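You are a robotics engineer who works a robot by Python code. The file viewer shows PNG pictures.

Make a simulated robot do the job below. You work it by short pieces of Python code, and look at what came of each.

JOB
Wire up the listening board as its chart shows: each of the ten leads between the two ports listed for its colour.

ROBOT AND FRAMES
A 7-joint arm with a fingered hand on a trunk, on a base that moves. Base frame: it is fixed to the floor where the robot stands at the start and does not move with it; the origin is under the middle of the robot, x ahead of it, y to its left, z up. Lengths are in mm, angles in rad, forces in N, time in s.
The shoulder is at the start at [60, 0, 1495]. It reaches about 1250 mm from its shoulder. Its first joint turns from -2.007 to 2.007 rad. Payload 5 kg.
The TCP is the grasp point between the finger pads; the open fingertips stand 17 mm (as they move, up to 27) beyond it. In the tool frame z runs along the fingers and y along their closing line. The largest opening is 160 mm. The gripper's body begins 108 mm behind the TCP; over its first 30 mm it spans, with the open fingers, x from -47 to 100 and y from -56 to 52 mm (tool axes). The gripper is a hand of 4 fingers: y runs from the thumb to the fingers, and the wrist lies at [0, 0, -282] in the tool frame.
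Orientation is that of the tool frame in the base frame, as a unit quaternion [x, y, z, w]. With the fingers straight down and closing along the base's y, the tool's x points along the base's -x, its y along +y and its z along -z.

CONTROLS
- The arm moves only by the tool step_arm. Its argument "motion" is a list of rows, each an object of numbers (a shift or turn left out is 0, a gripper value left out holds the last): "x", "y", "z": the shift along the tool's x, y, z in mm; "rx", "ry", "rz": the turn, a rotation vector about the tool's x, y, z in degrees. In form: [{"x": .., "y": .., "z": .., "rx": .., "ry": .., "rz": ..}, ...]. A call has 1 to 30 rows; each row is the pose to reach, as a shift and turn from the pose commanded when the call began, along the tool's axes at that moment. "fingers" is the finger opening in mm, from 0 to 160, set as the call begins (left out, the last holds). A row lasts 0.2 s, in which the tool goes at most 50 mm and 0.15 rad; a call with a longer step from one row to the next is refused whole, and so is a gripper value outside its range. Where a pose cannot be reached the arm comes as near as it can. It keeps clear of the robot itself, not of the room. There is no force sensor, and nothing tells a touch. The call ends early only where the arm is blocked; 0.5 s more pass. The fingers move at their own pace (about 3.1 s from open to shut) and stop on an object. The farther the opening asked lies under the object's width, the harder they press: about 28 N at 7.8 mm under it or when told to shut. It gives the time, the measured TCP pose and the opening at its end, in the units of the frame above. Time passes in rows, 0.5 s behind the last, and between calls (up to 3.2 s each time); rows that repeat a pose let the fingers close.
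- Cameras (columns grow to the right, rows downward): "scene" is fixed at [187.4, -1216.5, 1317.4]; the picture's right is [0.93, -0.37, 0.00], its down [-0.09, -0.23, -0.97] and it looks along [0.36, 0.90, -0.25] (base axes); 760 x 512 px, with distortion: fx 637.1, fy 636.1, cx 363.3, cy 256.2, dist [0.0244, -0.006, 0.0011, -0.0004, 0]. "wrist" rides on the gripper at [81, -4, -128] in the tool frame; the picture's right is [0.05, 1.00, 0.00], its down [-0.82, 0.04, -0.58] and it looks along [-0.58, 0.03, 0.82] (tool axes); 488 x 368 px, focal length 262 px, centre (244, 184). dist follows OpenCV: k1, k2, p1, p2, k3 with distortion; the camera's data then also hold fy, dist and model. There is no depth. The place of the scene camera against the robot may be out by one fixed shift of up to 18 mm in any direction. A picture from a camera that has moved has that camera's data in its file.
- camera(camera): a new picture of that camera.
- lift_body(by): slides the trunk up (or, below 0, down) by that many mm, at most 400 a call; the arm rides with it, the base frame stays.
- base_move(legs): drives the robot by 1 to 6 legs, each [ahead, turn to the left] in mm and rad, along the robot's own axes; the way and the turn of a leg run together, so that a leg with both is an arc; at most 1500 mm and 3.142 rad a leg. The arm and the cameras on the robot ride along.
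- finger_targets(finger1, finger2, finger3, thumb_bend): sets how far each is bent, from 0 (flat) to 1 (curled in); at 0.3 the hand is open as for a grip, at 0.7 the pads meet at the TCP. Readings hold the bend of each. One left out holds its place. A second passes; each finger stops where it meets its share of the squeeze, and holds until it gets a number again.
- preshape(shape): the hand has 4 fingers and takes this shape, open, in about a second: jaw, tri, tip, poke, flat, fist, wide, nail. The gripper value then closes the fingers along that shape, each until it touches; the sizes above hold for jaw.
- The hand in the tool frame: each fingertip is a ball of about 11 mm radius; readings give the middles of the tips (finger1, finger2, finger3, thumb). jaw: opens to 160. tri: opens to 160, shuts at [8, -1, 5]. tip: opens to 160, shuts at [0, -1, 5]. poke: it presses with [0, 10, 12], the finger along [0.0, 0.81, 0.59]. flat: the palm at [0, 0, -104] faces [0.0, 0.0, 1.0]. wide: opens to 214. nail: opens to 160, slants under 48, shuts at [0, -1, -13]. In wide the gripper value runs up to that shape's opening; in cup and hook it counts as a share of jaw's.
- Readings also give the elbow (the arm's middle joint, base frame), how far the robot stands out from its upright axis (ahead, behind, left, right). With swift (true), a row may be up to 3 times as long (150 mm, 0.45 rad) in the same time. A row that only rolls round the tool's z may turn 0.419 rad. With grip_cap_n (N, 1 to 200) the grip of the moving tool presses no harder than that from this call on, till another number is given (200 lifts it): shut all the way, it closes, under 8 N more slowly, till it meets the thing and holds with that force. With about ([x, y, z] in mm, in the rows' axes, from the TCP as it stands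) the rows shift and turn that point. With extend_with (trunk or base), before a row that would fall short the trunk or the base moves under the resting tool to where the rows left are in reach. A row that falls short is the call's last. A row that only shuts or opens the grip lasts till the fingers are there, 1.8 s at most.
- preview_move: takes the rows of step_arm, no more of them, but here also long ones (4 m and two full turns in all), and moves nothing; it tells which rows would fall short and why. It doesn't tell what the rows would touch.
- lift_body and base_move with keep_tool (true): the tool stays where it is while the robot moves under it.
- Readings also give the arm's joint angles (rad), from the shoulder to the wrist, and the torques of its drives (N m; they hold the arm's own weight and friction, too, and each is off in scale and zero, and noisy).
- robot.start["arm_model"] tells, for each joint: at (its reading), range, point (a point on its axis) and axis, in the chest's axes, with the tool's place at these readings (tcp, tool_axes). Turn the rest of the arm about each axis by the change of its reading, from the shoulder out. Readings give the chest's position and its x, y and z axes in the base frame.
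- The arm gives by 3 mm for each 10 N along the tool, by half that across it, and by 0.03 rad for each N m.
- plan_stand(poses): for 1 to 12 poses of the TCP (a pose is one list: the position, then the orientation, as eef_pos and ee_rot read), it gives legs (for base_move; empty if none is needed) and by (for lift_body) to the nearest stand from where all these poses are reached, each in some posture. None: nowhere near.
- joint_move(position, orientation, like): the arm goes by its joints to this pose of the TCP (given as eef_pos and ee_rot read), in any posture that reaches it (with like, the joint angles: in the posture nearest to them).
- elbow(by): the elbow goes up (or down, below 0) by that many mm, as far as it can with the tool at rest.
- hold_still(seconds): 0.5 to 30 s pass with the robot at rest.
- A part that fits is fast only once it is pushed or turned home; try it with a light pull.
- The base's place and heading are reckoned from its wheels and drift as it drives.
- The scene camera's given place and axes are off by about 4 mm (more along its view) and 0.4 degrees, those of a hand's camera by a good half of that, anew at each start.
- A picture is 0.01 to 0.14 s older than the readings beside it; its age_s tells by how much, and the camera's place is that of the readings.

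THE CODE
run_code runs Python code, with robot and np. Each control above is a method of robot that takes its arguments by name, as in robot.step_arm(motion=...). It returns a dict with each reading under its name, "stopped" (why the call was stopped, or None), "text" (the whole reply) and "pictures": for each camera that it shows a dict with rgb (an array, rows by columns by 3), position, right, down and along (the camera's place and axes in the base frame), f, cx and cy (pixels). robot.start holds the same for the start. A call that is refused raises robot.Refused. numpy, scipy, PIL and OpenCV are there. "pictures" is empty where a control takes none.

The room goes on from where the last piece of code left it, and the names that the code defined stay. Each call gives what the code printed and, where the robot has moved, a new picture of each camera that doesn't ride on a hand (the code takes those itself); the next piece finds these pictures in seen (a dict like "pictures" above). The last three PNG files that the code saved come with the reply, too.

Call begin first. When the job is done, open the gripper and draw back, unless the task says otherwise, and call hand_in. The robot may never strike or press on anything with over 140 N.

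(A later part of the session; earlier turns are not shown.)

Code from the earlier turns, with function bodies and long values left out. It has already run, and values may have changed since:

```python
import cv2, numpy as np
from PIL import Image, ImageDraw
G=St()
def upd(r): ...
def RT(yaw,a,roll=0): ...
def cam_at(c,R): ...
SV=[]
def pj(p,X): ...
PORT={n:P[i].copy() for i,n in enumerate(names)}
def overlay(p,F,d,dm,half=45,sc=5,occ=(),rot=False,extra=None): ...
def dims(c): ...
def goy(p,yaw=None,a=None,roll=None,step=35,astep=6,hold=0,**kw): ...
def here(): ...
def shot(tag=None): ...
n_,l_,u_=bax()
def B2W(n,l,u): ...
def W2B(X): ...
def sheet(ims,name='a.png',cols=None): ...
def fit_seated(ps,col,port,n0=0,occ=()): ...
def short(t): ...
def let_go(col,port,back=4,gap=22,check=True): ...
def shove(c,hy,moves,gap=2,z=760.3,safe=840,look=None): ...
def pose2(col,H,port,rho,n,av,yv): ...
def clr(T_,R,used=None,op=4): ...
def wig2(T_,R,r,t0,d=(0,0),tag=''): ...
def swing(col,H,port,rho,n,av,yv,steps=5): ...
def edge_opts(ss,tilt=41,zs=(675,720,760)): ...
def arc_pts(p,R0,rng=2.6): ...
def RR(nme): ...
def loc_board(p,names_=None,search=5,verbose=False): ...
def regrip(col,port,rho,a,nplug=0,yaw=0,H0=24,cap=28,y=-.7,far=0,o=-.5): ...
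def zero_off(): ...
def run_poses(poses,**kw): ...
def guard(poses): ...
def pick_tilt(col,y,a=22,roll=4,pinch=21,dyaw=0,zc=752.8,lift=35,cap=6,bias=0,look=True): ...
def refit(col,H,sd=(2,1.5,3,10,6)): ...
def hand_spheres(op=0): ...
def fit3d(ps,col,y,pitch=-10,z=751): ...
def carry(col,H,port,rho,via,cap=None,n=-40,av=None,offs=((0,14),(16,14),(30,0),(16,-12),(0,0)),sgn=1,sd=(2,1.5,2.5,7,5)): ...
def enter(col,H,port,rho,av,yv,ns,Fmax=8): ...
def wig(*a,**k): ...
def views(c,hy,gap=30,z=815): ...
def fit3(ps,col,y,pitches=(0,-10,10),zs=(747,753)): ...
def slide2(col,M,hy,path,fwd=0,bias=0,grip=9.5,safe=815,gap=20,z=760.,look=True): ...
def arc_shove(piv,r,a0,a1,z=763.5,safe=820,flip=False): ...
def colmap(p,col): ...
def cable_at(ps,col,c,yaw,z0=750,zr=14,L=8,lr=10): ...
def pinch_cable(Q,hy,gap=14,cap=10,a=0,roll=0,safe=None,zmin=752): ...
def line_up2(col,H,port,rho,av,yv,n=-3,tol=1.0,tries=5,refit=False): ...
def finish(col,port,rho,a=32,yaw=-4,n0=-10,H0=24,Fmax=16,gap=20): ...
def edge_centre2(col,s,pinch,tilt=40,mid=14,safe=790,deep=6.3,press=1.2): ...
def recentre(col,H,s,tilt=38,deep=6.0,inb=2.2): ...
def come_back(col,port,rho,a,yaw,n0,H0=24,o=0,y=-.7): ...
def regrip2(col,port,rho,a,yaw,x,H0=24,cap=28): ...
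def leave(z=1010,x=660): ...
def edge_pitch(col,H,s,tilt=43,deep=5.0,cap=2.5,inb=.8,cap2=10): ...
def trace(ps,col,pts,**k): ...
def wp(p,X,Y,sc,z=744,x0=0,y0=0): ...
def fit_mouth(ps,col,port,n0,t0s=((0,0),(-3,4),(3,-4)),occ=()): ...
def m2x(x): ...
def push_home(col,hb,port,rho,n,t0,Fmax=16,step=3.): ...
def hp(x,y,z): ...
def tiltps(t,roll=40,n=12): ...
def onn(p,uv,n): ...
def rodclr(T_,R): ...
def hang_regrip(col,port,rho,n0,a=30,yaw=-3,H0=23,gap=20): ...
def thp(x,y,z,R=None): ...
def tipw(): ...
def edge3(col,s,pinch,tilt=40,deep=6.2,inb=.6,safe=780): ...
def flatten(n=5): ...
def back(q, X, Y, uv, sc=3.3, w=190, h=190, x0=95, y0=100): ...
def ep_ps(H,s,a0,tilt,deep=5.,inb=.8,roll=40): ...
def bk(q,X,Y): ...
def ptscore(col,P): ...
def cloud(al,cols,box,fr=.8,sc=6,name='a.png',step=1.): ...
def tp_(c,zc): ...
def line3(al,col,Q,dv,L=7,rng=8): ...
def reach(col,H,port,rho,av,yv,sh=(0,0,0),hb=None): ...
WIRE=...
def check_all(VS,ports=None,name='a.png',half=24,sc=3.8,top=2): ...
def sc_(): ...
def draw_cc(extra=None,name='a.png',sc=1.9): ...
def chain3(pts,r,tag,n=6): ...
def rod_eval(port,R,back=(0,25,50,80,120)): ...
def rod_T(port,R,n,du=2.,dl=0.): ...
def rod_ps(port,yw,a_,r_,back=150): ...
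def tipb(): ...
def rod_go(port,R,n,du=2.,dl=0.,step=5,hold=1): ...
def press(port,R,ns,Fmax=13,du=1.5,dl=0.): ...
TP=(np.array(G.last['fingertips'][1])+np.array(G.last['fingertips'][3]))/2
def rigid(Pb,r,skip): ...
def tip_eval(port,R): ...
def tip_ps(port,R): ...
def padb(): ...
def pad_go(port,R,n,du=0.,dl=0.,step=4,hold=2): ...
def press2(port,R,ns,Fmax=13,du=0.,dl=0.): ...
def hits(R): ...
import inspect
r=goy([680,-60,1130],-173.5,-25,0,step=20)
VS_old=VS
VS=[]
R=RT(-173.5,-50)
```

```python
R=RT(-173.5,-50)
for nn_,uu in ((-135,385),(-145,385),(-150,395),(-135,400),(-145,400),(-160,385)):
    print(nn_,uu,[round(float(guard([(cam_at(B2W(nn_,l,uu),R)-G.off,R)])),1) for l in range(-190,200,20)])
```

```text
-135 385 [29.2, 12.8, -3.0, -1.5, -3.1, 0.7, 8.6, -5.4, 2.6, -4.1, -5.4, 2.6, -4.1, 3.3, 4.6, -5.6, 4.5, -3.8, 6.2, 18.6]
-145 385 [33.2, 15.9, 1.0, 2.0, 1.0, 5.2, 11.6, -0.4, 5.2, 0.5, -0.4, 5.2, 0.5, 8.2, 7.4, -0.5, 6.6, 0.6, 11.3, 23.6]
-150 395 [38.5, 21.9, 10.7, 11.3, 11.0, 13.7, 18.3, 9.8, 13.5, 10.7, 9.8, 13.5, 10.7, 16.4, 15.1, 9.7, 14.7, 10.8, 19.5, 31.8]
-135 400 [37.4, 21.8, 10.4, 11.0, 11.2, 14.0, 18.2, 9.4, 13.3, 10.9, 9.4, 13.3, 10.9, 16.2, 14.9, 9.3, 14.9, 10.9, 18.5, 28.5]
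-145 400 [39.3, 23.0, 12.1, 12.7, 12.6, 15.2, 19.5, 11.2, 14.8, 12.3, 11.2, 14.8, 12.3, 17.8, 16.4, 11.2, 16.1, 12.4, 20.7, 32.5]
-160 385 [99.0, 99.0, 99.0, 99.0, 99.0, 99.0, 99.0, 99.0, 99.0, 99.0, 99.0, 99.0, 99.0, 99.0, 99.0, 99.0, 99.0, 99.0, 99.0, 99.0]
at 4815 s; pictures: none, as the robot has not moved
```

```python
R=RT(-173.5,-50)
goy(cam_at(B2W(-135,-190,400),R),-173.5,-50,0,step=20)
for l in (-90,0,90,190):
    r=goy(cam_at(B2W(-135,l,400),R),-173.5,-50,0,step=20,hold=2); print(l,here(),r.get('stopped')); VS.append(shot())
for q in VS: print(loc_board(q)[2:])
check_all(VS)
```

```text
-90 [ 832.88 -107.25 1098.69] None
0 [ 822.47  -16.98 1099.09] None
90 [ 812.66   71.53 1099.39] None
190 [ 801.49  171.52 1097.84] None
(4, np.float64(0.4659763234738607))
(6, np.float64(0.3906842707197987))
(8, np.float64(1.1714388582310824))
(7, np.float64(0.9203367889366212))
(4, np.float64(0.21946368664366672))
black aer [(-0.0, 1.07), (-0.3, 1.0), (-0.2, 0.87)]
black rAer [(-0.2, 1.32), (0.2, 1.26), (-1.1, 1.23), (-0.3, 1.07)]
white aFL [(-0.1, 1.49), (-2.5, 1.37), (0.4, 1.35), (-0.7, 1.16)]
white sFL [(-0.0, 1.57), (-0.3, 1.53)]
grey aFR [(-0.2, 1.26), (-0.5, 1.21), (0.1, 1.0), (0.3, 0.98)]
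grey sFR [(1.3, 1.27), (-0.2, 1.26)]
green aRL [(0.3, 1.31), (-0.2, 1.25), (0.1, 1.21), (-0.8, 1.15)]
green sRL [(-0.7, 1.18), (0.2, 1.12), (-3.6, 1.01), (1.3, 0.69)]
purple aRR [(-0.4, 1.23), (0.8, 1.21), (-0.1, 1.18), (-0.8, 1.17)]
purple sRR [(0.3, 1.25), (-1.5, 1.25), (-0.5, 1.18), (-1.0, 1.13)]
blue rF [(-0.5, 1.19), (0.0, 1.17), (-1.1, 1.14), (-0.4, 1.03)]
blue aF [(-0.2, 1.29), (-1.3, 1.21), (-0.5, 1.2), (-1.5, 1.14)]
orange rR [(-1.1, 1.28), (-0.2, 1.28), (-0.4, 1.25), (0.1, 1.14)]
orange aR [(-2.7, 1.25), (0.1, 1.24), (-1.3, 1.22), (-0.4, 1.16)]
pink mic [(-0.1, 1.36), (-0.2, 1.35), (-0.2, 1.32)]
pink rMic [(-0.5, 1.29), (-0.1, 1.29), (-0.5, 1.26), (-1.4, 1.24)]
red psA [(-0.2, 1.42), (-0.2, 1.36), (-0.1, 1.34)]
red a12 [(0.1, 1.38), (-2.9, 1.31), (-0.5, 1.22), (-1.0, 1.18)]
yellow psR [(-0.2, 1.31), (-0.1, 1.29), (-0.6, 1.27), (-0.1, 1.24)]
yellow r12 [(-1.8, 1.4), (-1.8, 1.37), (-0.9, 1.3), (-2.5, 1.29)]
at 4824 s; pictures: scene, a.png
```

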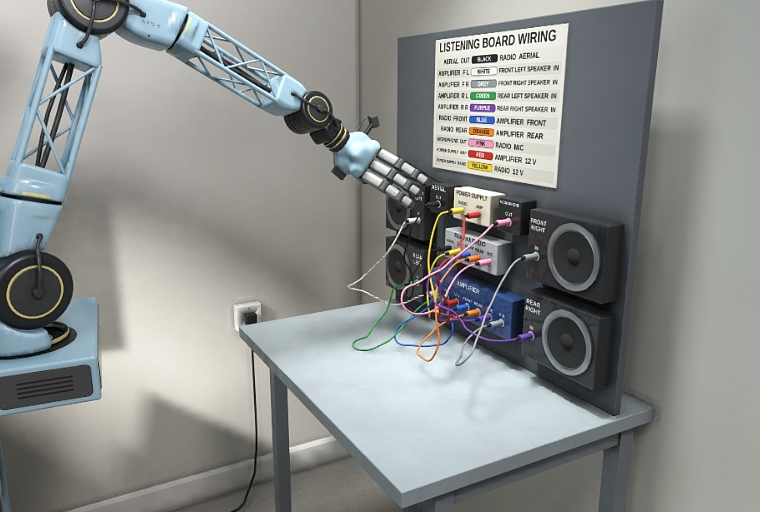

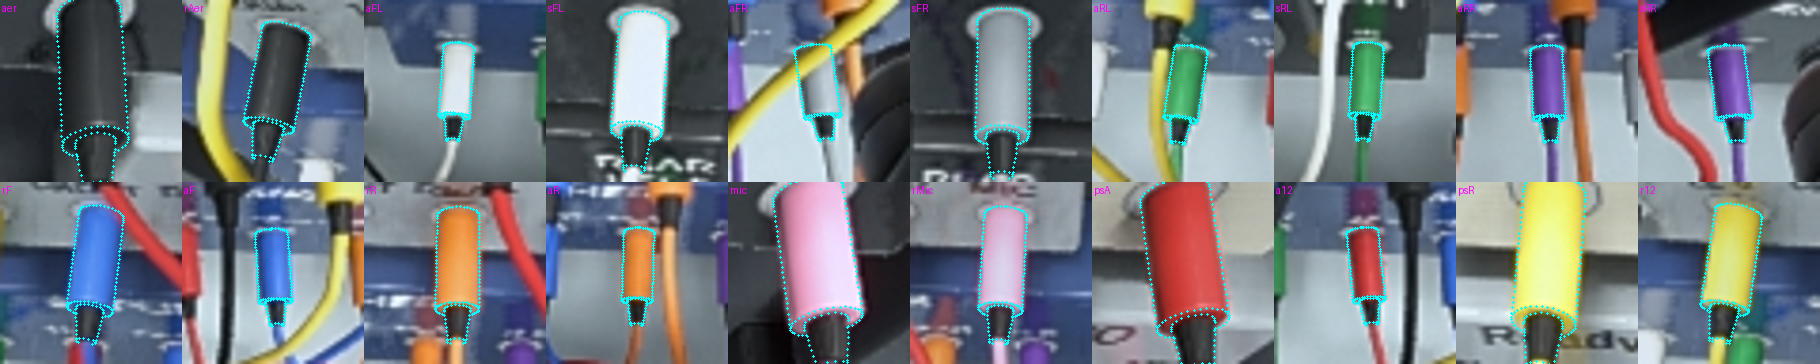

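```python
check_all(VS_old,ports=['r12','a12','rAer','rF'],name='b.png')
ims=[]
for VV in (VS_old,VS):
    for q in VV[1:5]:
        uv=pj(q,PORT['r12']-n_*12).ravel()
        im=Image.fromarray(q['rgb']).crop((int(uv[0]-45),int(uv[1]-25),int(uv[0]+45),int(uv[1]+35))).resize((450,300),Image.BICUBIC)
        ims.append(im)
sheet(ims,'a.png',cols=4)
```

```text
black rAer [(-0.1, 1.34), (0.0, 1.26), (-0.2, 1.24), (-0.0, 1.09)]
blue rF [(-0.2, 1.24), (-0.2, 1.17), (-0.3, 1.17), (-0.2, 1.13)]
red a12 [(-2.2, 1.43), (-2.6, 1.32), (-2.6, 1.22), (-2.5, 1.1)]
yellow r12 [(-1.7, 1.41), (-1.5, 1.36), (-0.8, 1.33), (-1.5, 1.3)]
at 4824 s; pictures: b.png, a.png
```

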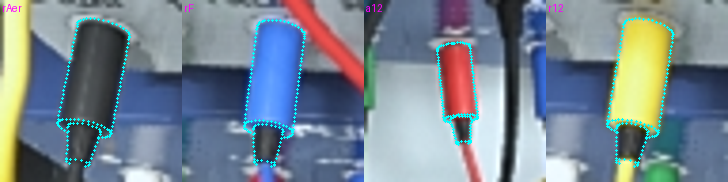

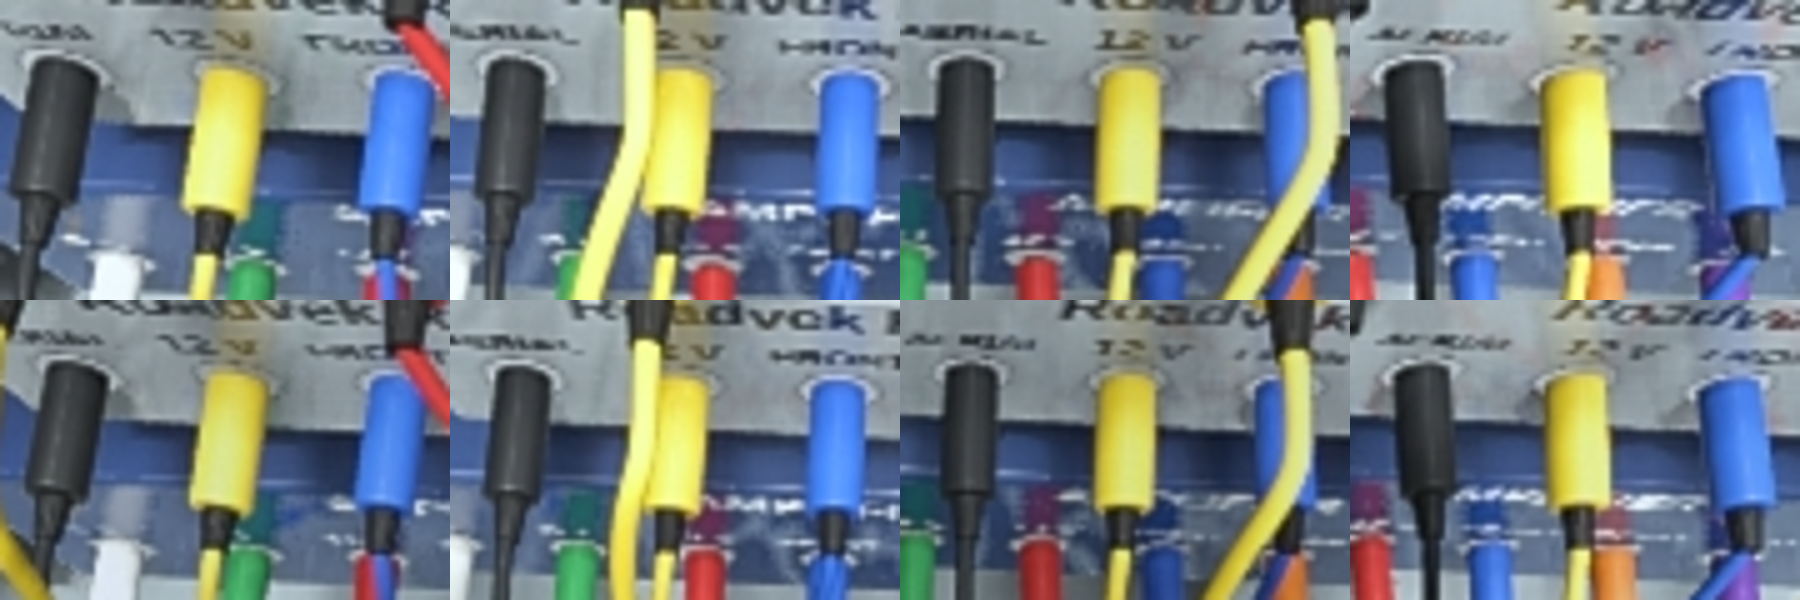

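```python
for c in WIRE: print(c,dims(c))
for k in PORT: print(k,W2B(PORT[k]).round(2).ravel(), RR(k))
for VV in (VS_old,VS):
    for port,col in (('rAer','black'),('r12','yellow'),('rF','blue'),('rR','orange'),('rMic','pink'),('a12','red'),('aR','orange'),('aF','blue')):
        qs=[q for q in VV if 40<pj(q,PORT[port]-n_*20).ravel()[0]<448]
        x,s,m=fit_seated(qs,col,port); print(port,len(qs),x.round(2),round(s,2))
```

```text
black {'rb': 6.4, 'Lb': 30.0, 'Lr': 10.0, 'r1': 3.9, 'r2': 2.7, 'Lp': 30, 'rp': 3.2}
white {'rb': 6.4, 'Lb': 30.0, 'Lr': 10.0, 'r1': 3.9, 'r2': 2.7, 'Lp': 30, 'rp': 3.2}
grey {'rb': 6.4, 'Lb': 30.0, 'Lr': 10.0, 'r1': 3.9, 'r2': 2.7, 'Lp': 30, 'rp': 3.2}
green {'rb': 6.4, 'Lb': 30.0, 'Lr': 10.0, 'r1': 3.9, 'r2': 2.7, 'Lp': 30, 'rp': 3.2}
purple {'rb': 6.4, 'Lb': 30.0, 'Lr': 10.0, 'r1': 3.9, 'r2': 2.7, 'Lp': 30, 'rp': 3.2}
blue {'rb': 6.4, 'Lb': 30.0, 'Lr': 10.0, 'r1': 3.9, 'r2': 2.7, 'Lp': 14, 'rp': 1.65}
orange {'rb': 6.4, 'Lb': 30.0, 'Lr': 10.0, 'r1': 3.9, 'r2': 2.7, 'Lp': 14, 'rp': 1.65}
pink {'rb': 6.4, 'Lb': 30.0, 'Lr': 10.0, 'r1': 3.9, 'r2': 2.7, 'Lp': 14, 'rp': 1.75}
red {'rb': 6.4, 'Lb': 30.0, 'Lr': 10.0, 'r1': 3.9, 'r2': 2.7, 'Lp': 9.5, 'rp': 2.75}
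yellow {'rb': 6.4, 'Lb': 30.0, 'Lr': 10.0, 'r1': 3.9, 'r2': 2.7, 'Lp': 9.5, 'rp': 2.75}
aer [ -0.03 125.23 219.9 ] 9.05
psR [ -0.17  30.26 220.02] 9.05
psA [ -0.14 -29.76 220.09] 9.05
mic [  -0.06 -124.81  220.17] 9.05
sFL [ -0.02 210.22 166.88] 9.05
sRL [ -0.05 209.97   1.87] 9.05
sFR [  -0.05 -209.77  167.36] 9.05
sRR [  -0.   -209.96    2.33] 9.05
rAer [ -0.09  72.15 123.97] 8.73
r12 [ -0.13  36.14 124.01] 8.73
rF [ -0.12   0.12 124.04] 8.73
rR [ -0.17 -35.88 124.08] 8.73
rMic [ -0.11 -71.87 124.12] 8.73
aFL [ -0.01 120.06  -0.12] 9.05
aRL [-0.05 80.02 -0.07] 9.05
a12 [ 0.02 40.02 -0.02] 9.05
aF [0. 0. 0.] 9.05
aR [  0.02 -40.03   0.06] 9.05
aRR [ -0.02 -80.03   0.11] 9.05
aFR [   0.01 -120.04    0.16] 9.05
rAer 4 [ 0.04  0.1  -0.25  0.01 -0.41] 1.23
r12 4 [-0.8   0.19 -0.11 -1.42  3.01] 1.36
rF 5 [-0.26  0.06  0.02 -0.12  0.11] 1.1
rR 5 [-0.19  0.04 -0.07 -0.17  0.11] 1.26
rMic 4 [-0.32  0.01  0.19  0.11  0.74] 1.23
a12 5 [-2.06 -0.21 -0.18  3.86  1.13] 1.25
aR 5 [-0.15  0.02 -0.09 -0.37  1.19] 1.15
aF 5 [-0.67  0.09 -0.41 -0.86 -0.48] 1.18
rAer 4 [-0.34  0.06 -0.25 -0.1  -0.73] 1.18
r12 4 [-1.18 -0.02 -0.11 -1.61  3.41] 1.34
rF 5 [-0.55  0.1   0.06  0.11 -0.  ] 1.09
rR 5 [-0.3  -0.    0.06 -0.04  0.32] 1.16
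rMic 4 [-0.6   0.03  0.2   0.2   0.69] 1.24
a12 5 [-1.13 -0.35 -0.16  1.95 -1.48] 1.19
aR 5 [-1.17  0.21 -0.04 -0.17  0.28] 1.1
aF 5 [-1.19  0.05 -0.24 -0.59 -0.56] 1.14
at 4824 s; pictures: none, as the robot has not moved
```

```python
for VV in (VS_old,VS):
    for port,col in (('psR','yellow'),('psA','red'),('aer','black'),('mic','pink')):
        qs=[q for q in VV if 40<pj(q,PORT[port]-n_*20).ravel()[0]<448]
        x,s,m=fit_seated(qs,col,port); print(port,len(qs),x.round(2),round(s,2))
sheet([Image.fromarray(q['rgb']).resize((976,736),Image.BICUBIC) for q in (VS[2],VS[3])],'a.png',cols=2)
sc_=seen['scene']['rgb']; Image.fromarray(sc_).crop((340,170,560,380)).resize((1100,1050),Image.BICUBIC).save('b.png')
```

```text
psR 3 [ 0.08  0.05  0.17 -0.07  0.23] 1.28
psA 3 [-0.04 -0.04 -0.04  0.94 -0.3 ] 1.41
aer 3 [-0.48  0.03  0.25  0.19 -0.14] 1.03
mic 3 [-0.31  0.01  0.15  0.82 -0.49] 1.35
psR 4 [-0.34 -0.05  0.28 -0.13  0.28] 1.26
psA 3 [-0.17 -0.03 -0.07  1.05 -0.24] 1.37
aer 3 [-0.52  0.08  0.27  0.13 -0.24] 0.97
mic 3 [-0.42  0.01  0.08  0.76 -0.51] 1.34
at 4824 s; pictures: a.png, b.png
```

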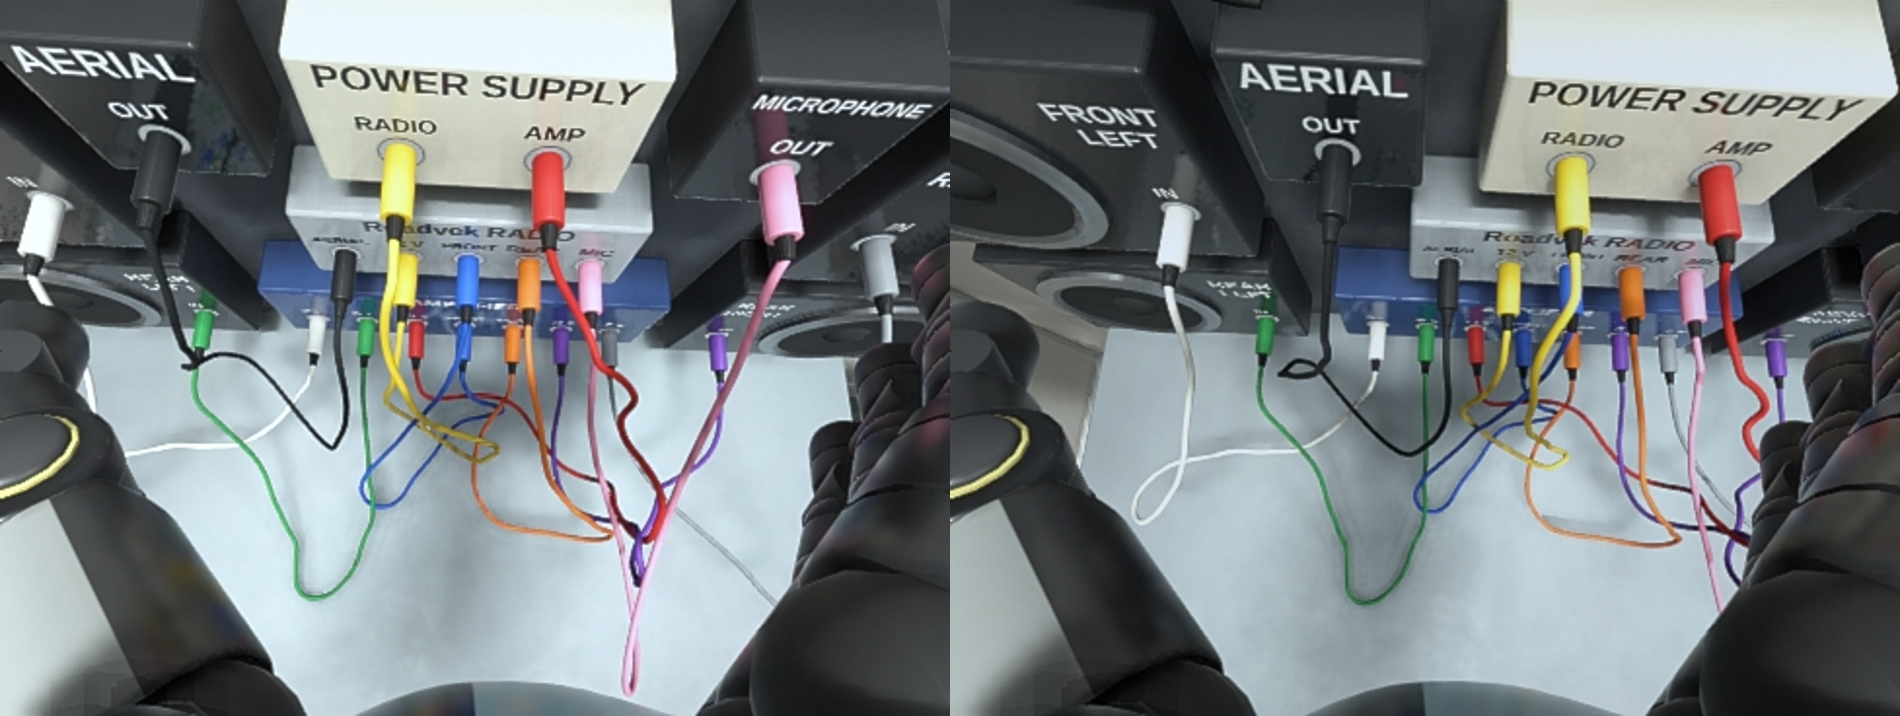

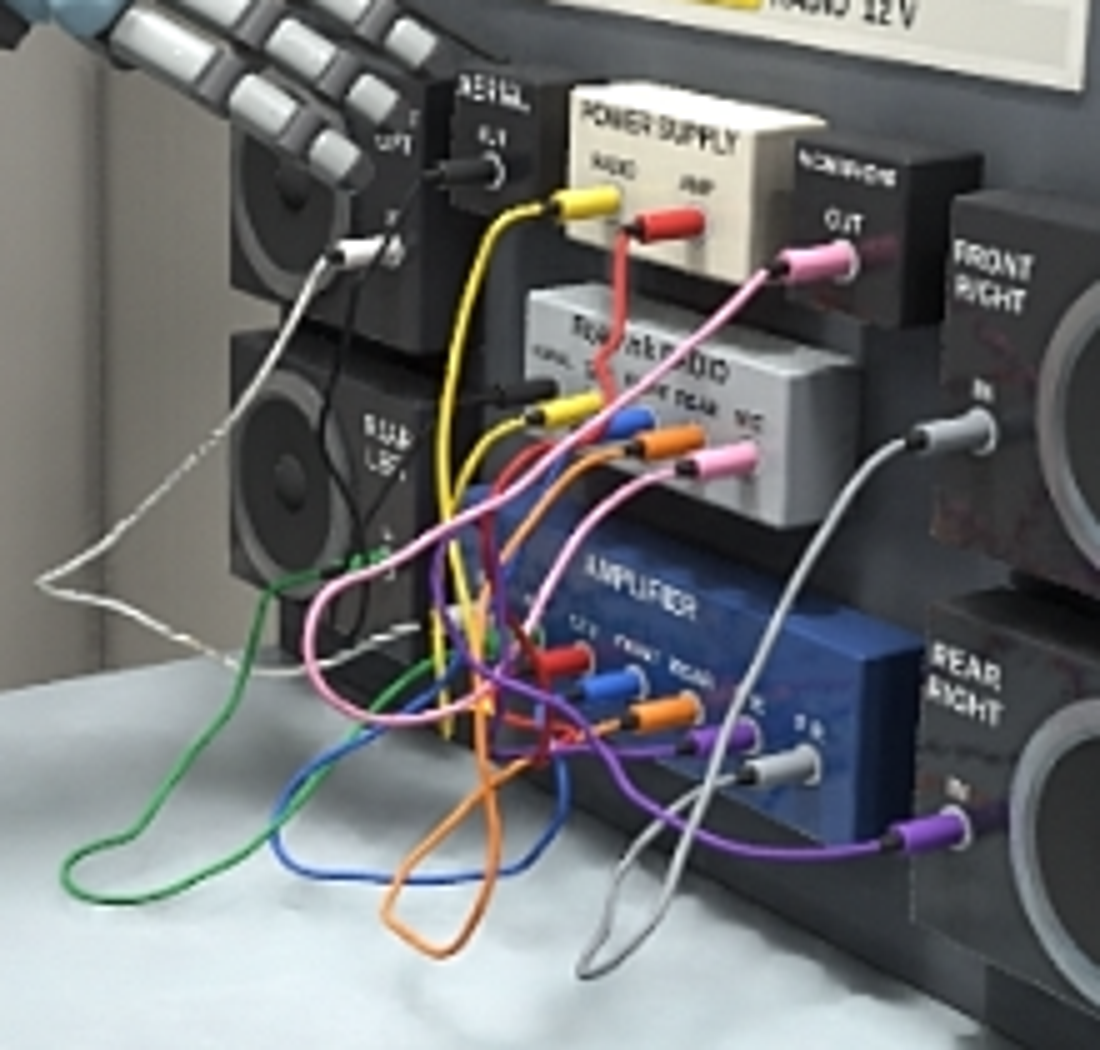

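```python
print(len(SV))
cands=[]
for i,q in enumerate(SV):
    if 'rgb' not in q: continue
    X=PORT['r12']-n_*15
    v=X-np.array(q['position']); d=np.linalg.norm(v)
    if v@np.array(q['along'])<20: continue
    uv=pj(q,X).ravel()
    if 15<uv[0]<473 and 15<uv[1]<353 and d<330:
        px=q['rgb'][int(uv[1]),int(uv[0])].astype(float)
        if px[0]>120 and px[1]>110 and px[2]<0.62*px[1]:
            cands.append(i); print(i,q.get('tag'),round(d),uv.round(),px,W2B(np.array(q['position'])).round().ravel())
```

```text
1039
450 None 159 [243. 210.] [128. 114.  34.] [-157.   30.  197.]
451 None 154 [242. 207.] [129. 114.  34.] [-151.   31.  196.]
455 None 178 [244. 159.] [134. 119.  39.] [-166.   36.  219.]
456 None 209 [245. 131.] [187. 166.  41.] [-180.   40.  253.]
457 None 180 [243. 161.] [164. 148.  44.] [-171.   37.  213.]
458 None 154 [242. 196.] [157. 142.  43.] [-158.   33.  182.]
459 None 153 [242. 199.] [167. 150.  47.] [-158.   33.  180.]
460 None 153 [243. 200.] [154. 138.  41.] [-158.   32.  180.]
461 None 153 [242. 201.] [142. 128.  43.] [-157.   33.  179.]
462 None 147 [245. 197.] [151. 135.  41.] [-151.   31.  179.]
463 None 183 [244. 160.] [150. 135.  39.] [-174.   37.  215.]
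464 None 214 [245. 131.] [213. 201.  59.] [-188.   41.  250.]
505 None 208 [272. 208.] [225. 228. 116.] [-197.  -54.  169.]
506 None 208 [272. 208.] [223. 226. 114.] [-197.  -54.  169.]
514 None 198 [284. 127.] [231. 228.  94.] [-178.  -67.  169.]
515 None 229 [282. 100.] [221. 218.  90.] [-193.  -91.  193.]
642 None 188 [207. 116.] [238. 240. 102.] [-174.  107.  196.]
643 None 188 [207. 116.] [235. 236. 102.] [-174.  107.  196.]
644 None 222 [234. 107.] [232. 242. 141.] [-197.  108.  228.]
662 None 240 [ 79. 184.] [173. 154.  36.] [-152.   59.  320.]
663 None 235 [ 75. 181.] [183. 164.  40.] [-147.   61.  317.]
664 None 234 [ 75. 182.] [179. 160.  39.] [-147.   60.  316.]
665 None 235 [ 74. 180.] [172. 154.  37.] [-140.   59.  322.]
666 None 233 [ 71. 175.] [177. 158.  38.] [-136.   60.  322.]
667 None 232 [ 70. 172.] [188. 168.  39.] [-133.   60.  322.]
668 None 231 [ 69. 167.] [182. 162.  38.] [-130.   59.  324.]
669 None 228 [ 67. 164.] [187. 168.  39.] [-126.   59.  322.]
670 None 227 [ 65. 163.] [213. 190.  47.] [-124.   60.  321.]
671 None 226 [ 63. 158.] [209. 187.  46.] [-121.   60.  322.]
672 None 225 [ 62. 155.] [217. 197.  47.] [-118.   60.  322.]
673 None 225 [ 63. 154.] [191. 170.  39.] [-118.   60.  323.]
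674 None 219 [ 57. 132.] [209. 189.  46.] [-170.   81.  273.]
675 None 214 [ 51. 141.] [236. 219.  62.] [-168.   86.  266.]
676 None 214 [ 49. 142.] [234. 224.  79.] [-168.   86.  265.]
677 None 214 [ 49. 143.] [215. 202.  65.] [-168.   87.  265.]
678 None 199 [ 30. 120.] [201. 181.  43.] [-145.   85.  266.]
679 None 232 [ 72. 106.] [197. 177.  42.] [-169.   67.  294.]
680 None 263 [95. 86.] [165. 148.  33.] [-184.   48.  325.]
710 None 234 [283. 166.] [188. 176.  89.] [-201.  -97.  173.]
711 None 242 [298. 160.] [233. 222.  84.] [-200. -113.  170.]
712 None 250 [319. 165.] [252. 253. 131.] [-200. -128.  157.]
716 None 204 [317. 159.] [218. 199.  58.] [-171.  -91.  160.]
717 None 198 [318. 152.] [224. 214.  78.] [-163.  -90.  162.]
718 None 190 [326. 142.] [221. 215.  90.] [-151.  -91.  162.]
719 None 190 [324. 137.] [210. 199.  68.] [-166.  -77.  147.]
720 None 185 [331. 132.] [225. 211.  74.] [-158.  -78.  146.]
721 None 184 [330. 133.] [215. 207.  83.] [-158.  -78.  146.]
722 None 183 [330. 131.] [205. 192.  67.] [-157.  -77.  147.]
723 None 178 [338. 126.] [160. 146.  37.] [-150.  -78.  145.]
724 None 214 [320. 101.] [220. 223. 113.] [-173. -101.  172.]
725 None 247 [315.  77.] [250. 254. 137.] [-187. -126.  196.]
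726 None 247 [315.  77.] [249. 254. 138.] [-187. -126.  196.]
746 None 244 [327. 137.] [227. 222.  91.] [-204. -110.  173.]
747 None 256 [340. 127.] [233. 231. 108.] [-205. -128.  174.]
748 None 262 [361. 132.] [228. 231. 123.] [-205. -141.  159.]
749 None 252 [360. 150.] [219. 204.  66.] [-205. -127.  148.]
750 None 243 [338. 147.] [218. 205.  70.] [-205. -112.  160.]
751 None 243 [338. 147.] [230. 216.  75.] [-205. -112.  160.]
752 None 225 [354. 135.] [190. 178.  59.] [-170. -123.  154.]
753 None 220 [357. 130.] [219. 211.  83.] [-164. -123.  155.]
754 None 214 [363. 123.] [189. 176.  59.] [-156. -122.  155.]
755 None 209 [363. 119.] [193. 181.  61.] [-152. -119.  156.]
756 None 212 [360. 115.] [194. 181.  57.] [-164. -113.  147.]
757 None 209 [363. 112.] [192. 179.  60.] [-160. -112.  147.]
758 None 209 [363. 112.] [198. 185.  63.] [-160. -112.  147.]
759 None 210 [363. 112.] [208. 196.  72.] [-161. -113.  146.]
760 None 209 [363. 112.] [206. 193.  71.] [-160. -113.  146.]
761 None 208 [364. 111.] [214. 199.  68.] [-160. -112.  146.]
762 None 202 [370. 109.] [239. 228.  89.] [-154. -110.  144.]
763 None 242 [352.  87.] [232. 229. 104.] [-177. -138.  171.]
764 None 276 [342.  65.] [217. 220. 114.] [-192. -163.  197.]
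827 None 243 [173. 126.] [197. 180.  40.] [-181.  -24.  291.]
828 None 248 [190. 119.] [217. 200.  49.] [-180.  -41.  292.]
829 None 245 [213. 124.] [218. 223. 104.] [-181.  -56.  278.]
830 None 232 [205. 139.] [220. 209.  72.] [-181.  -42.  265.]
831 None 234 [182. 135.] [210. 192.  45.] [-181.  -26.  278.]
832 None 234 [182. 135.] [245. 225.  56.] [-181.  -26.  278.]
833 None 210 [177. 100.] [220. 204.  61.] [-152.  -26.  271.]
834 None 208 [174.  96.] [217. 200.  57.] [-149.  -24.  271.]
835 None 202 [175.  85.] [207. 188.  48.] [-140.  -25.  271.]
836 None 202 [175.  85.] [217. 197.  50.] [-140.  -25.  271.]
837 None 202 [174.  84.] [192. 172.  45.] [-138.  -22.  274.]
838 None 201 [173.  82.] [198. 178.  48.] [-136.  -22.  274.]
839 None 201 [173.  81.] [191. 171.  44.] [-135.  -23.  274.]
840 None 200 [173.  80.] [189. 170.  45.] [-134.  -22.  274.]
841 None 241 [184.  76.] [220. 202.  52.] [-156.  -43.  302.]
842 None 279 [191.  67.] [224. 210.  65.] [-171.  -65.  332.]
933 None 262 [218.  90.] [227. 236. 146.] [-192.  -87.  272.]
934 None 269 [231.  85.] [230. 240. 141.] [-192. -102.  271.]
935 None 270 [250.  88.] [241. 243. 120.] [-192. -116.  259.]
936 None 255 [248. 103.] [218. 228. 137.] [-192. -102.  245.]
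937 None 252 [227. 102.] [227. 234. 119.] [-193.  -85.  256.]
938 None 252 [227. 102.] [253. 255. 132.] [-193.  -85.  256.]
939 None 234 [232.  70.] [235. 238. 109.] [-163.  -85.  259.]
940 None 230 [233.  64.] [224. 208.  62.] [-157.  -84.  259.]
941 None 223 [234.  56.] [183. 165.  43.] [-149.  -83.  257.]
942 None 223 [234.  56.] [161. 144.  37.] [-149.  -83.  257.]
943 None 223 [235.  55.] [157. 141.  36.] [-148.  -84.  257.]
944 None 222 [235.  54.] [172. 155.  43.] [-147.  -83.  257.]
945 None 222 [235.  51.] [171. 154.  43.] [-146.  -84.  257.]
946 None 221 [235.  50.] [170. 152.  41.] [-144.  -83.  257.]
947 None 219 [235.  48.] [181. 162.  44.] [-143.  -82.  257.]
948 None 219 [235.  48.] [188. 169.  46.] [-142.  -83.  257.]
949 None 263 [236.  47.] [178. 159.  39.] [-166. -108.  283.]
950 None 300 [238.  37.] [216. 202.  60.] [-180. -132.  310.]
991 None 311 [325.  55.] [218. 220. 111.] [-207. -159.  273.]
992 None 321 [339.  50.] [227. 232. 127.] [-206. -175.  272.]
993 None 323 [357.  55.] [234. 228.  91.] [-205. -188.  258.]
994 None 309 [356.  69.] [247. 254. 155.] [-205. -175.  245.]
995 None 304 [334.  67.] [227. 233. 125.] [-207. -158.  258.]
996 None 304 [334.  67.] [239. 247. 132.] [-207. -158.  258.]
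997 None 288 [350.  39.] [236. 239. 118.] [-176. -160.  259.]
998 None 282 [352.  32.] [222. 227. 120.] [-168. -158.  259.]
999 None 276 [359.  17.] [232. 236. 118.] [-156. -159.  260.]
1000 None 276 [359.  17.] [220. 223. 110.] [-156. -159.  260.]
1001 None 276 [360.  16.] [225. 226. 113.] [-155. -159.  260.]
1010 None 313 [121. 133.] [237. 248. 153.] [-133.  -87.  386.]
1011 None 289 [205. 137.] [246. 255. 143.] [-132.    1.  386.]
1012 None 292 [289. 141.] [228. 237. 131.] [-132.   92.  385.]
1013 None 326 [381. 145.] [243. 251. 136.] [-133.  193.  385.]
1029 None 240 [283. 318.] [126. 117.  42.] [-221.   37.    1.]
1030 None 227 [285. 330.] [124. 111.  41.] [-206.   38.    2.]
1035 None 326 [127. 139.] [220. 229. 135.] [-133.  -89.  401.]
1036 None 304 [208. 143.] [244. 250. 129.] [-131.    2.  403.]
1037 None 305 [287. 148.] [222. 226. 115.] [-131.   92.  401.]
at 4824 s; pictures: none, as the robot has not moved
```

```python
ims=[]
for grp in ([463,464],[505,506],[514,515],[642,644],[674,675,678],[710,712],[718,723],[724,725],[752,755,762],[763,764],[827,833,840],[939,948],[991,997]):
    qs=[SV[i] for i in grp]
    try:
        x,s,m=fit_seated(qs,'yellow','r12'); 
        xb,sb,_=fit_seated(qs,'black','rAer')
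        print(grp,x.round(2),round(s,2),'| black',xb.round(2),round(sb,2))
        im=overlay(qs[-1],*m,half=36,sc=5); ImageDraw.Draw(im).text((2,2),str(grp),fill=(255,0,255)); ims.append(im)
    except Exception as e: print(grp,e)
sheet(ims,'a.png',cols=5)
```

```text
[463, 464] [ 0.35 -0.03 -0.13 -0.65  0.89] 1.24 | black [ 4.11 -0.07  0.01  0.03  0.17] 0.24
[505, 506] [ 4.3   0.05  0.12 -1.34  2.76] 0.54 | black [ 1.18 -0.12 -0.34  0.88  2.33] 0.22
[514, 515] [-0.26  0.09  0.02 -0.21  0.44] 1.28 | black [ 3.21 -0.05 -0.05 -1.65 -0.52] 0.34
[642, 644] [ 0.08 -0.1   0.07  0.32  1.28] 1.23 | black [ 0.24  0.01 -0.26 -0.58  0.25] 1.32
[674, 675, 678] [ 0.61 -0.15 -0.12  0.34  1.58] 1.24 | black [ 0.35 -0.07 -0.17  0.33  0.83] 1.05
[710, 712] [-1.45  0.2   0.27 -1.54 -0.79] 0.82 | black [-1.73  0.12 -0.14  1.25  1.21] 0.81
[718, 723] [-0.63 -0.05  0.29 -0.49  0.31] 1.21 | black [-0.3   0.04  0.12 -0.19 -0.03] 1.01
[724, 725] [-0.15  0.08  0.09 -0.3   0.86] 1.28 | black [-0.17  0.19  0.09 -0.34  0.46] 1.24
[752, 755, 762] [-0.07  0.32  0.08 -3.2   2.05] 1.09 | black [-0.96  0.13 -0.59  0.23 -0.24] 0.88
[763, 764] [-0.17  0.04  0.1  -0.34  0.75] 1.35 | black [-0.23  0.17  0.22 -0.45  0.81] 1.15
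[827, 833, 840] [-1.09  0.24 -0.13 -1.54  2.72] 1.18 | black [-0.09  0.44 -0.15  0.    0.45] 1.15
[939, 948] [-1.24  0.05  0.04 -0.52  2.34] 1.26 | black [-0.14  0.12 -0.05 -0.39  0.5 ] 1.34
[991, 997] [-1.46  0.36  0.32 -1.3   2.4 ] 1.05 | black [-0.27  0.47  0.39 -1.07  0.42] 1.06
at 4824 s; pictures: a.png
```

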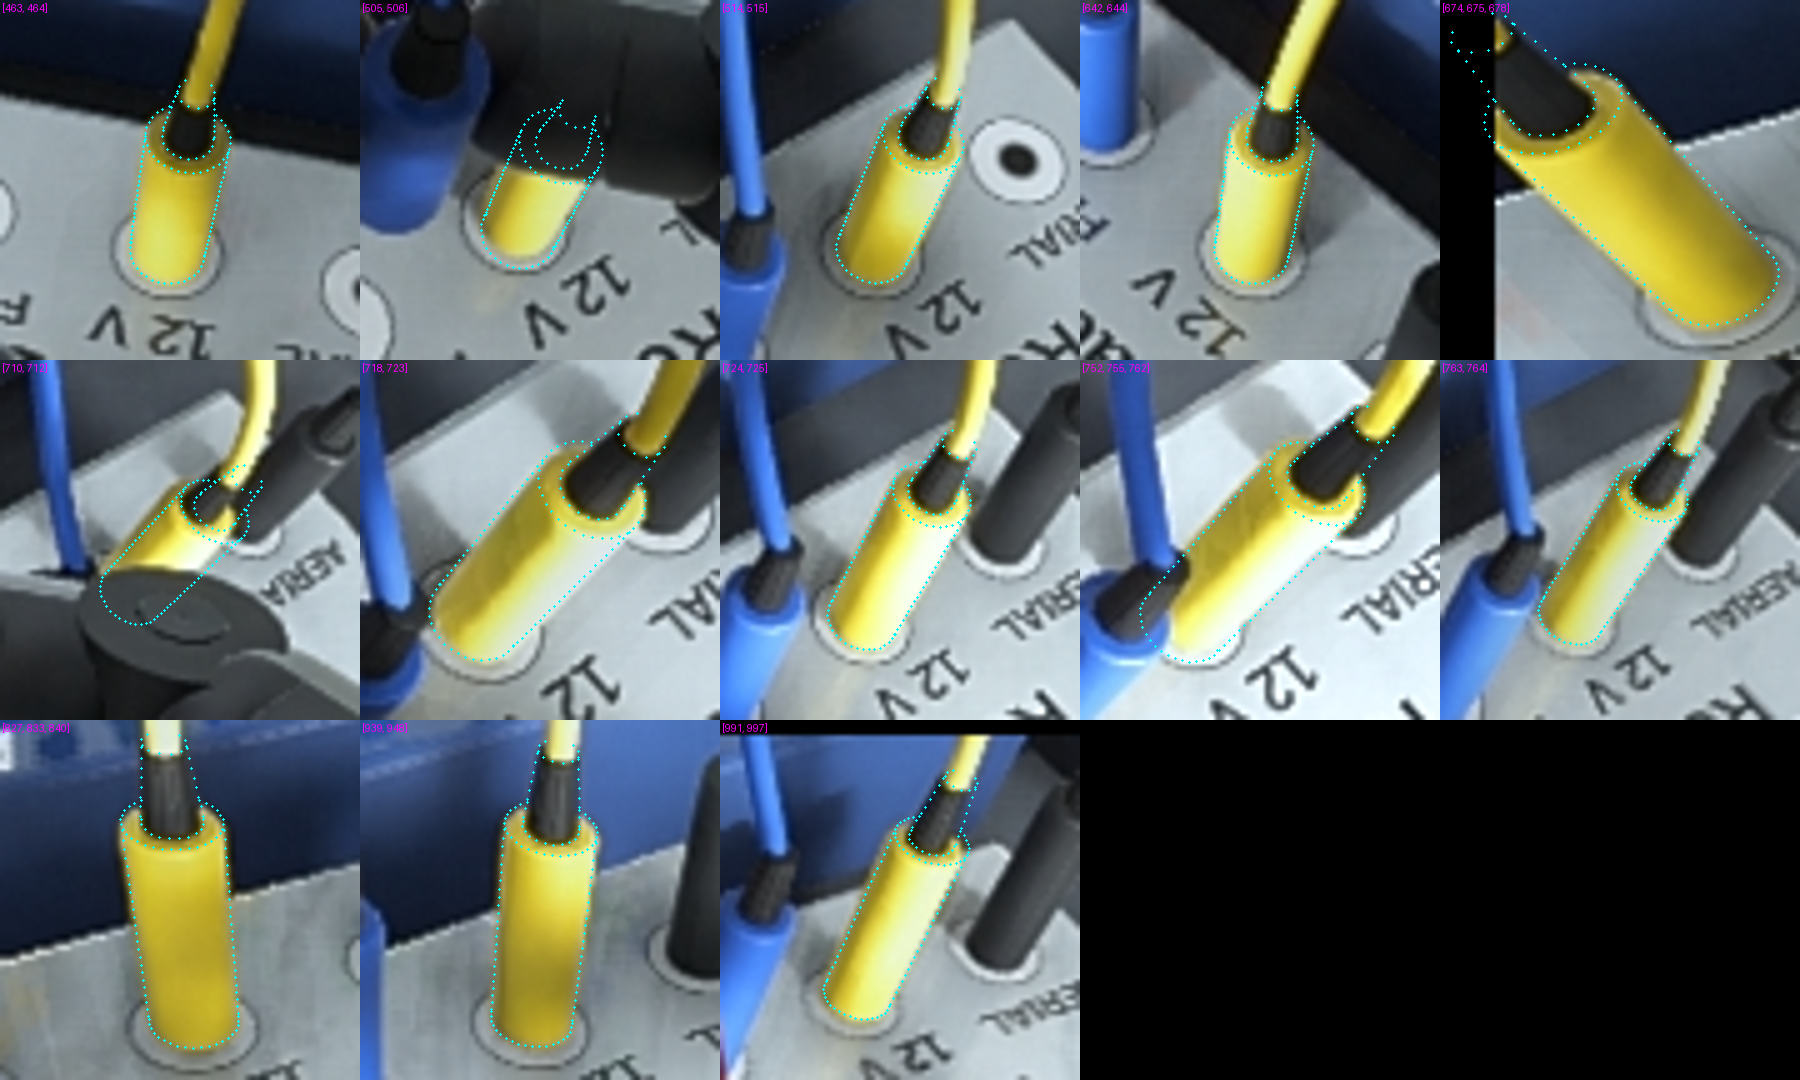

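```python
for i in range(1014,1035):
    q=SV[i]; print(i,W2B(np.array(q['position'])).round().ravel(), W2B(q['meas'][0]).round(1).ravel())
sheet([Image.fromarray(SV[i]['rgb']).resize((732,552),Image.BICUBIC) for i in (1028,1029,1030,1031,1032,1033)],'a.png',cols=3)
print(TP)
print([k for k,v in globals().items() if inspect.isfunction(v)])
```

```text
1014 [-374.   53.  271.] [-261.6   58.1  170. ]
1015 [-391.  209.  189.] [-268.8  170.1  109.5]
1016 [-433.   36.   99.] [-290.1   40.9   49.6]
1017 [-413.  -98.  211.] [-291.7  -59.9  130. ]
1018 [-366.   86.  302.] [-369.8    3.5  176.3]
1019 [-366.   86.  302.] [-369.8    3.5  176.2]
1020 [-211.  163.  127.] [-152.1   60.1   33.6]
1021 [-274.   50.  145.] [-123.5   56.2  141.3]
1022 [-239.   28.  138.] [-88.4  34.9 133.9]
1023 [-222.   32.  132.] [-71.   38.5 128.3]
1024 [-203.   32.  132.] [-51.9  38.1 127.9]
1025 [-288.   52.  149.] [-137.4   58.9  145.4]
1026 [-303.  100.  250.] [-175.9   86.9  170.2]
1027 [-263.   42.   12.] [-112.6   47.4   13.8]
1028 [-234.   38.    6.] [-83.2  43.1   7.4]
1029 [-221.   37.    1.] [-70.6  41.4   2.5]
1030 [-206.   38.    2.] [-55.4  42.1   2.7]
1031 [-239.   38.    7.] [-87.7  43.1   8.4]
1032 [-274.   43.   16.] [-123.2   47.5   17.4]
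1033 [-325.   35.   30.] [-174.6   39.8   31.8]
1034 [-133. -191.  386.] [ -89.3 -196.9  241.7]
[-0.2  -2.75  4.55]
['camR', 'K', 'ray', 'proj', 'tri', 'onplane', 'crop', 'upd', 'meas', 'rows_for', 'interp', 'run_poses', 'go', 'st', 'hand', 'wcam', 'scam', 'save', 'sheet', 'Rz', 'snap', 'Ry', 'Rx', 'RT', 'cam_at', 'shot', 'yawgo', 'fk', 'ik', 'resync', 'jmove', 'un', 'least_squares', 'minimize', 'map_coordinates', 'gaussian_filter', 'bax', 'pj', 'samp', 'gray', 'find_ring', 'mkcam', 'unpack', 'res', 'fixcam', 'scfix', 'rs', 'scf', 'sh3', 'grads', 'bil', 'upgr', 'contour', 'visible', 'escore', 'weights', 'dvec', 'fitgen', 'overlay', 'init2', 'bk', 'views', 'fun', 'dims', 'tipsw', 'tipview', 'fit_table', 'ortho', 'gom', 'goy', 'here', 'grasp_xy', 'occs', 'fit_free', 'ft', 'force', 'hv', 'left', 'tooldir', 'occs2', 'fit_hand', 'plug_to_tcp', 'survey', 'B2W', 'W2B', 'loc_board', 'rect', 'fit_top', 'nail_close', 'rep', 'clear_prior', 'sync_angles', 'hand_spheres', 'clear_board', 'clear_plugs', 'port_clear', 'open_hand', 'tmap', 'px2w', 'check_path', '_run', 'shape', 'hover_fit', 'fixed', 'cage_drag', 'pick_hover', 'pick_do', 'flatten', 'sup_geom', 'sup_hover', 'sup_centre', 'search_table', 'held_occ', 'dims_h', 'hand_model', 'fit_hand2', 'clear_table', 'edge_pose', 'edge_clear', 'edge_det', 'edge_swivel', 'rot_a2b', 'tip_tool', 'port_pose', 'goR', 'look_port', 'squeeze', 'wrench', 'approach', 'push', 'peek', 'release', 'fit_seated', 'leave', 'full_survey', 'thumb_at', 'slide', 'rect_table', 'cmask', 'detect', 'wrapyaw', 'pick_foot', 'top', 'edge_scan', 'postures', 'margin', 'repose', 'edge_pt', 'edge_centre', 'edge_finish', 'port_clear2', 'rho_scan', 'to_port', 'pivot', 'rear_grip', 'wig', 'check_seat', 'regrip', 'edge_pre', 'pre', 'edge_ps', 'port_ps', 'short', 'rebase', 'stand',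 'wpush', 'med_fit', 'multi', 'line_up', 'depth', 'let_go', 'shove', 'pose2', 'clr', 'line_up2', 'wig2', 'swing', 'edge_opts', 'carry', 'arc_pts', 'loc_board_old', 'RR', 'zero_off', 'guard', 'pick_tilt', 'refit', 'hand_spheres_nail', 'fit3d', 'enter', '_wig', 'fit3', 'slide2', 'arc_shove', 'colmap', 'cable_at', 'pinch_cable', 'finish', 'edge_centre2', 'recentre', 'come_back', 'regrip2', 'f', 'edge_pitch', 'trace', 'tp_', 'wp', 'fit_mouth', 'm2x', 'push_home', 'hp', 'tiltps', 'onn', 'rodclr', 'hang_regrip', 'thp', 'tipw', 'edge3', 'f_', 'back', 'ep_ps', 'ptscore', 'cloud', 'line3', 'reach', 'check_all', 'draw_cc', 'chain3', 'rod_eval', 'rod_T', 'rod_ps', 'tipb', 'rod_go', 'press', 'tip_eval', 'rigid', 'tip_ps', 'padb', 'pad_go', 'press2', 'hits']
at 4824 s; pictures: a.png
```

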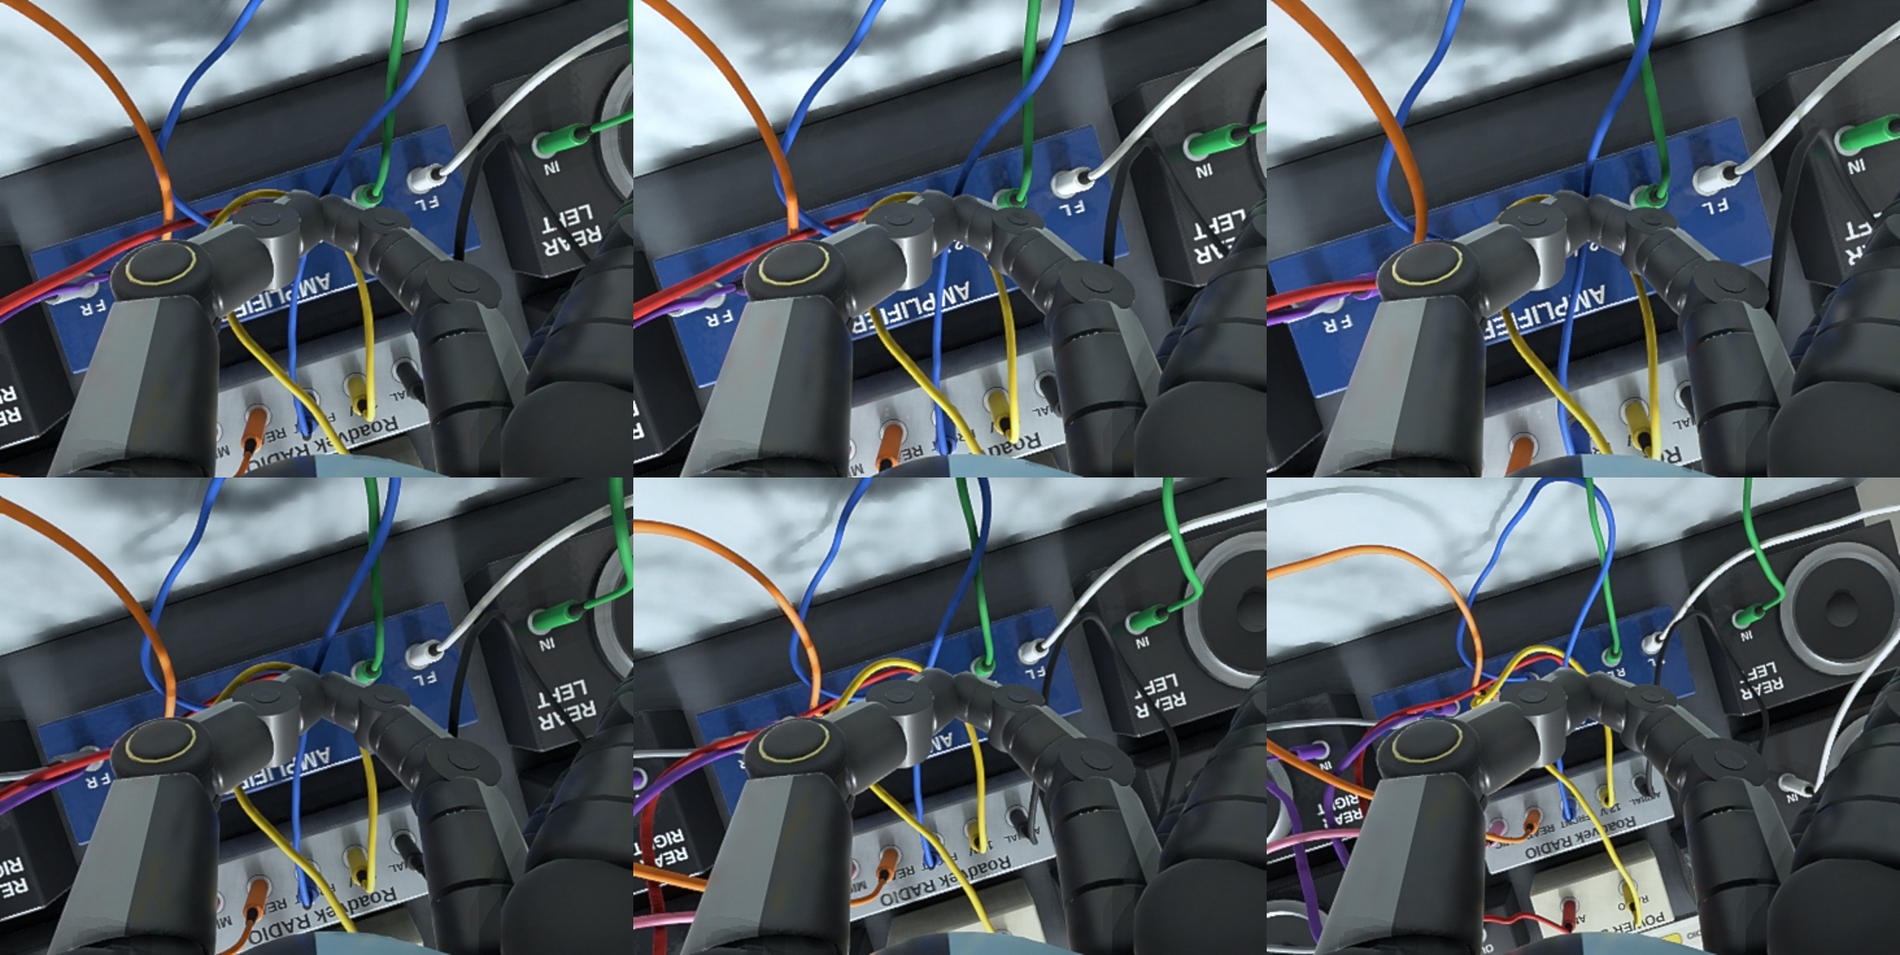

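```python
sheet([Image.fromarray(SV[i]['rgb']).resize((732,552),Image.BICUBIC) for i in (1021,1022,1023,1024,1025,1026)],'a.png',cols=3)
ims=[]
for i in (1014,1015,1016,1020,1021,1025,1026,1027,1028,1029,1031,1032,1033):
    q=SV[i]; uv=pj(q,PORT['r12']-n_*15).ravel()
    if not(15<uv[0]<473 and 15<uv[1]<353): continue
    x,s,m=fit_seated([q],'yellow','r12'); xb,sb,_=fit_seated([q],'black','rAer')
    print(i,x.round(2),round(s,2),'| black',xb.round(2),round(sb,2))
    im=overlay(q,*m,half=36,sc=5); ImageDraw.Draw(im).text((2,2),str(i),fill=(255,0,255)); ims.append(im)
sheet(ims,'b.png',cols=5)
```

```text
1014 [-3.73 -0.02 -0.01  0.61  0.21] 0.9 | black [-1.18  0.09 -0.01 -0.49  0.64] 1.47
1015 [ 0.72  0.01 -0.07 -0.14  2.75] 1.17 | black [ 1.74 -0.04 -0.01 -0.33  0.71] 1.34
1016 [ 8.19  0.19 -0.03 -1.31 -0.17] 0.82 | black [-22.79   0.22  -0.15   2.17   2.37] 1.19
1021 [-48.67  -0.36   0.2    4.03  -2.64] 0.18 | black [-9.7  -0.18 -0.2   0.26 -0.6 ] 0.49
1025 [-27.66  -0.21   0.1    2.07  -2.78] 0.31 | black [-16.19  -0.08  -0.13   1.58   1.26] 0.5
1026 [-3.75  0.02 -0.01  0.06  0.25] 0.32 | black [-0.96  0.09 -0.05 -0.42  0.48] 1.41
1027 [ 4.45  0.46  0.07 -1.11  0.91] 0.92 | black [-0.41  0.47  0.   -0.42  1.38] 1.14
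1028 [ 3.56  0.14  0.05 -0.58  0.76] 1.01 | black [-0.52  0.04  0.08  0.69  1.12] 1.26
1029 [ 1.57  0.18  0.11 -0.6   2.67] 1.08 | black [0.41 0.13 0.06 1.53 2.19] 0.77
1031 [ 5.37  0.35  0.05 -1.14  0.91] 1.09 | black [ 1.67  0.37 -0.02  0.08  1.22] 1.26
1032 [ 4.68  0.36  0.02 -1.21  0.49] 0.86 | black [ 0.03  0.28  0.01 -0.11  1.62] 1.1
1033 [20.39 -0.03  0.03 -0.15 -0.  ] 0.89 | black [0.47 0.02 0.05 0.25 1.34] 1.08
at 4824 s; pictures: a.png, b.png
```

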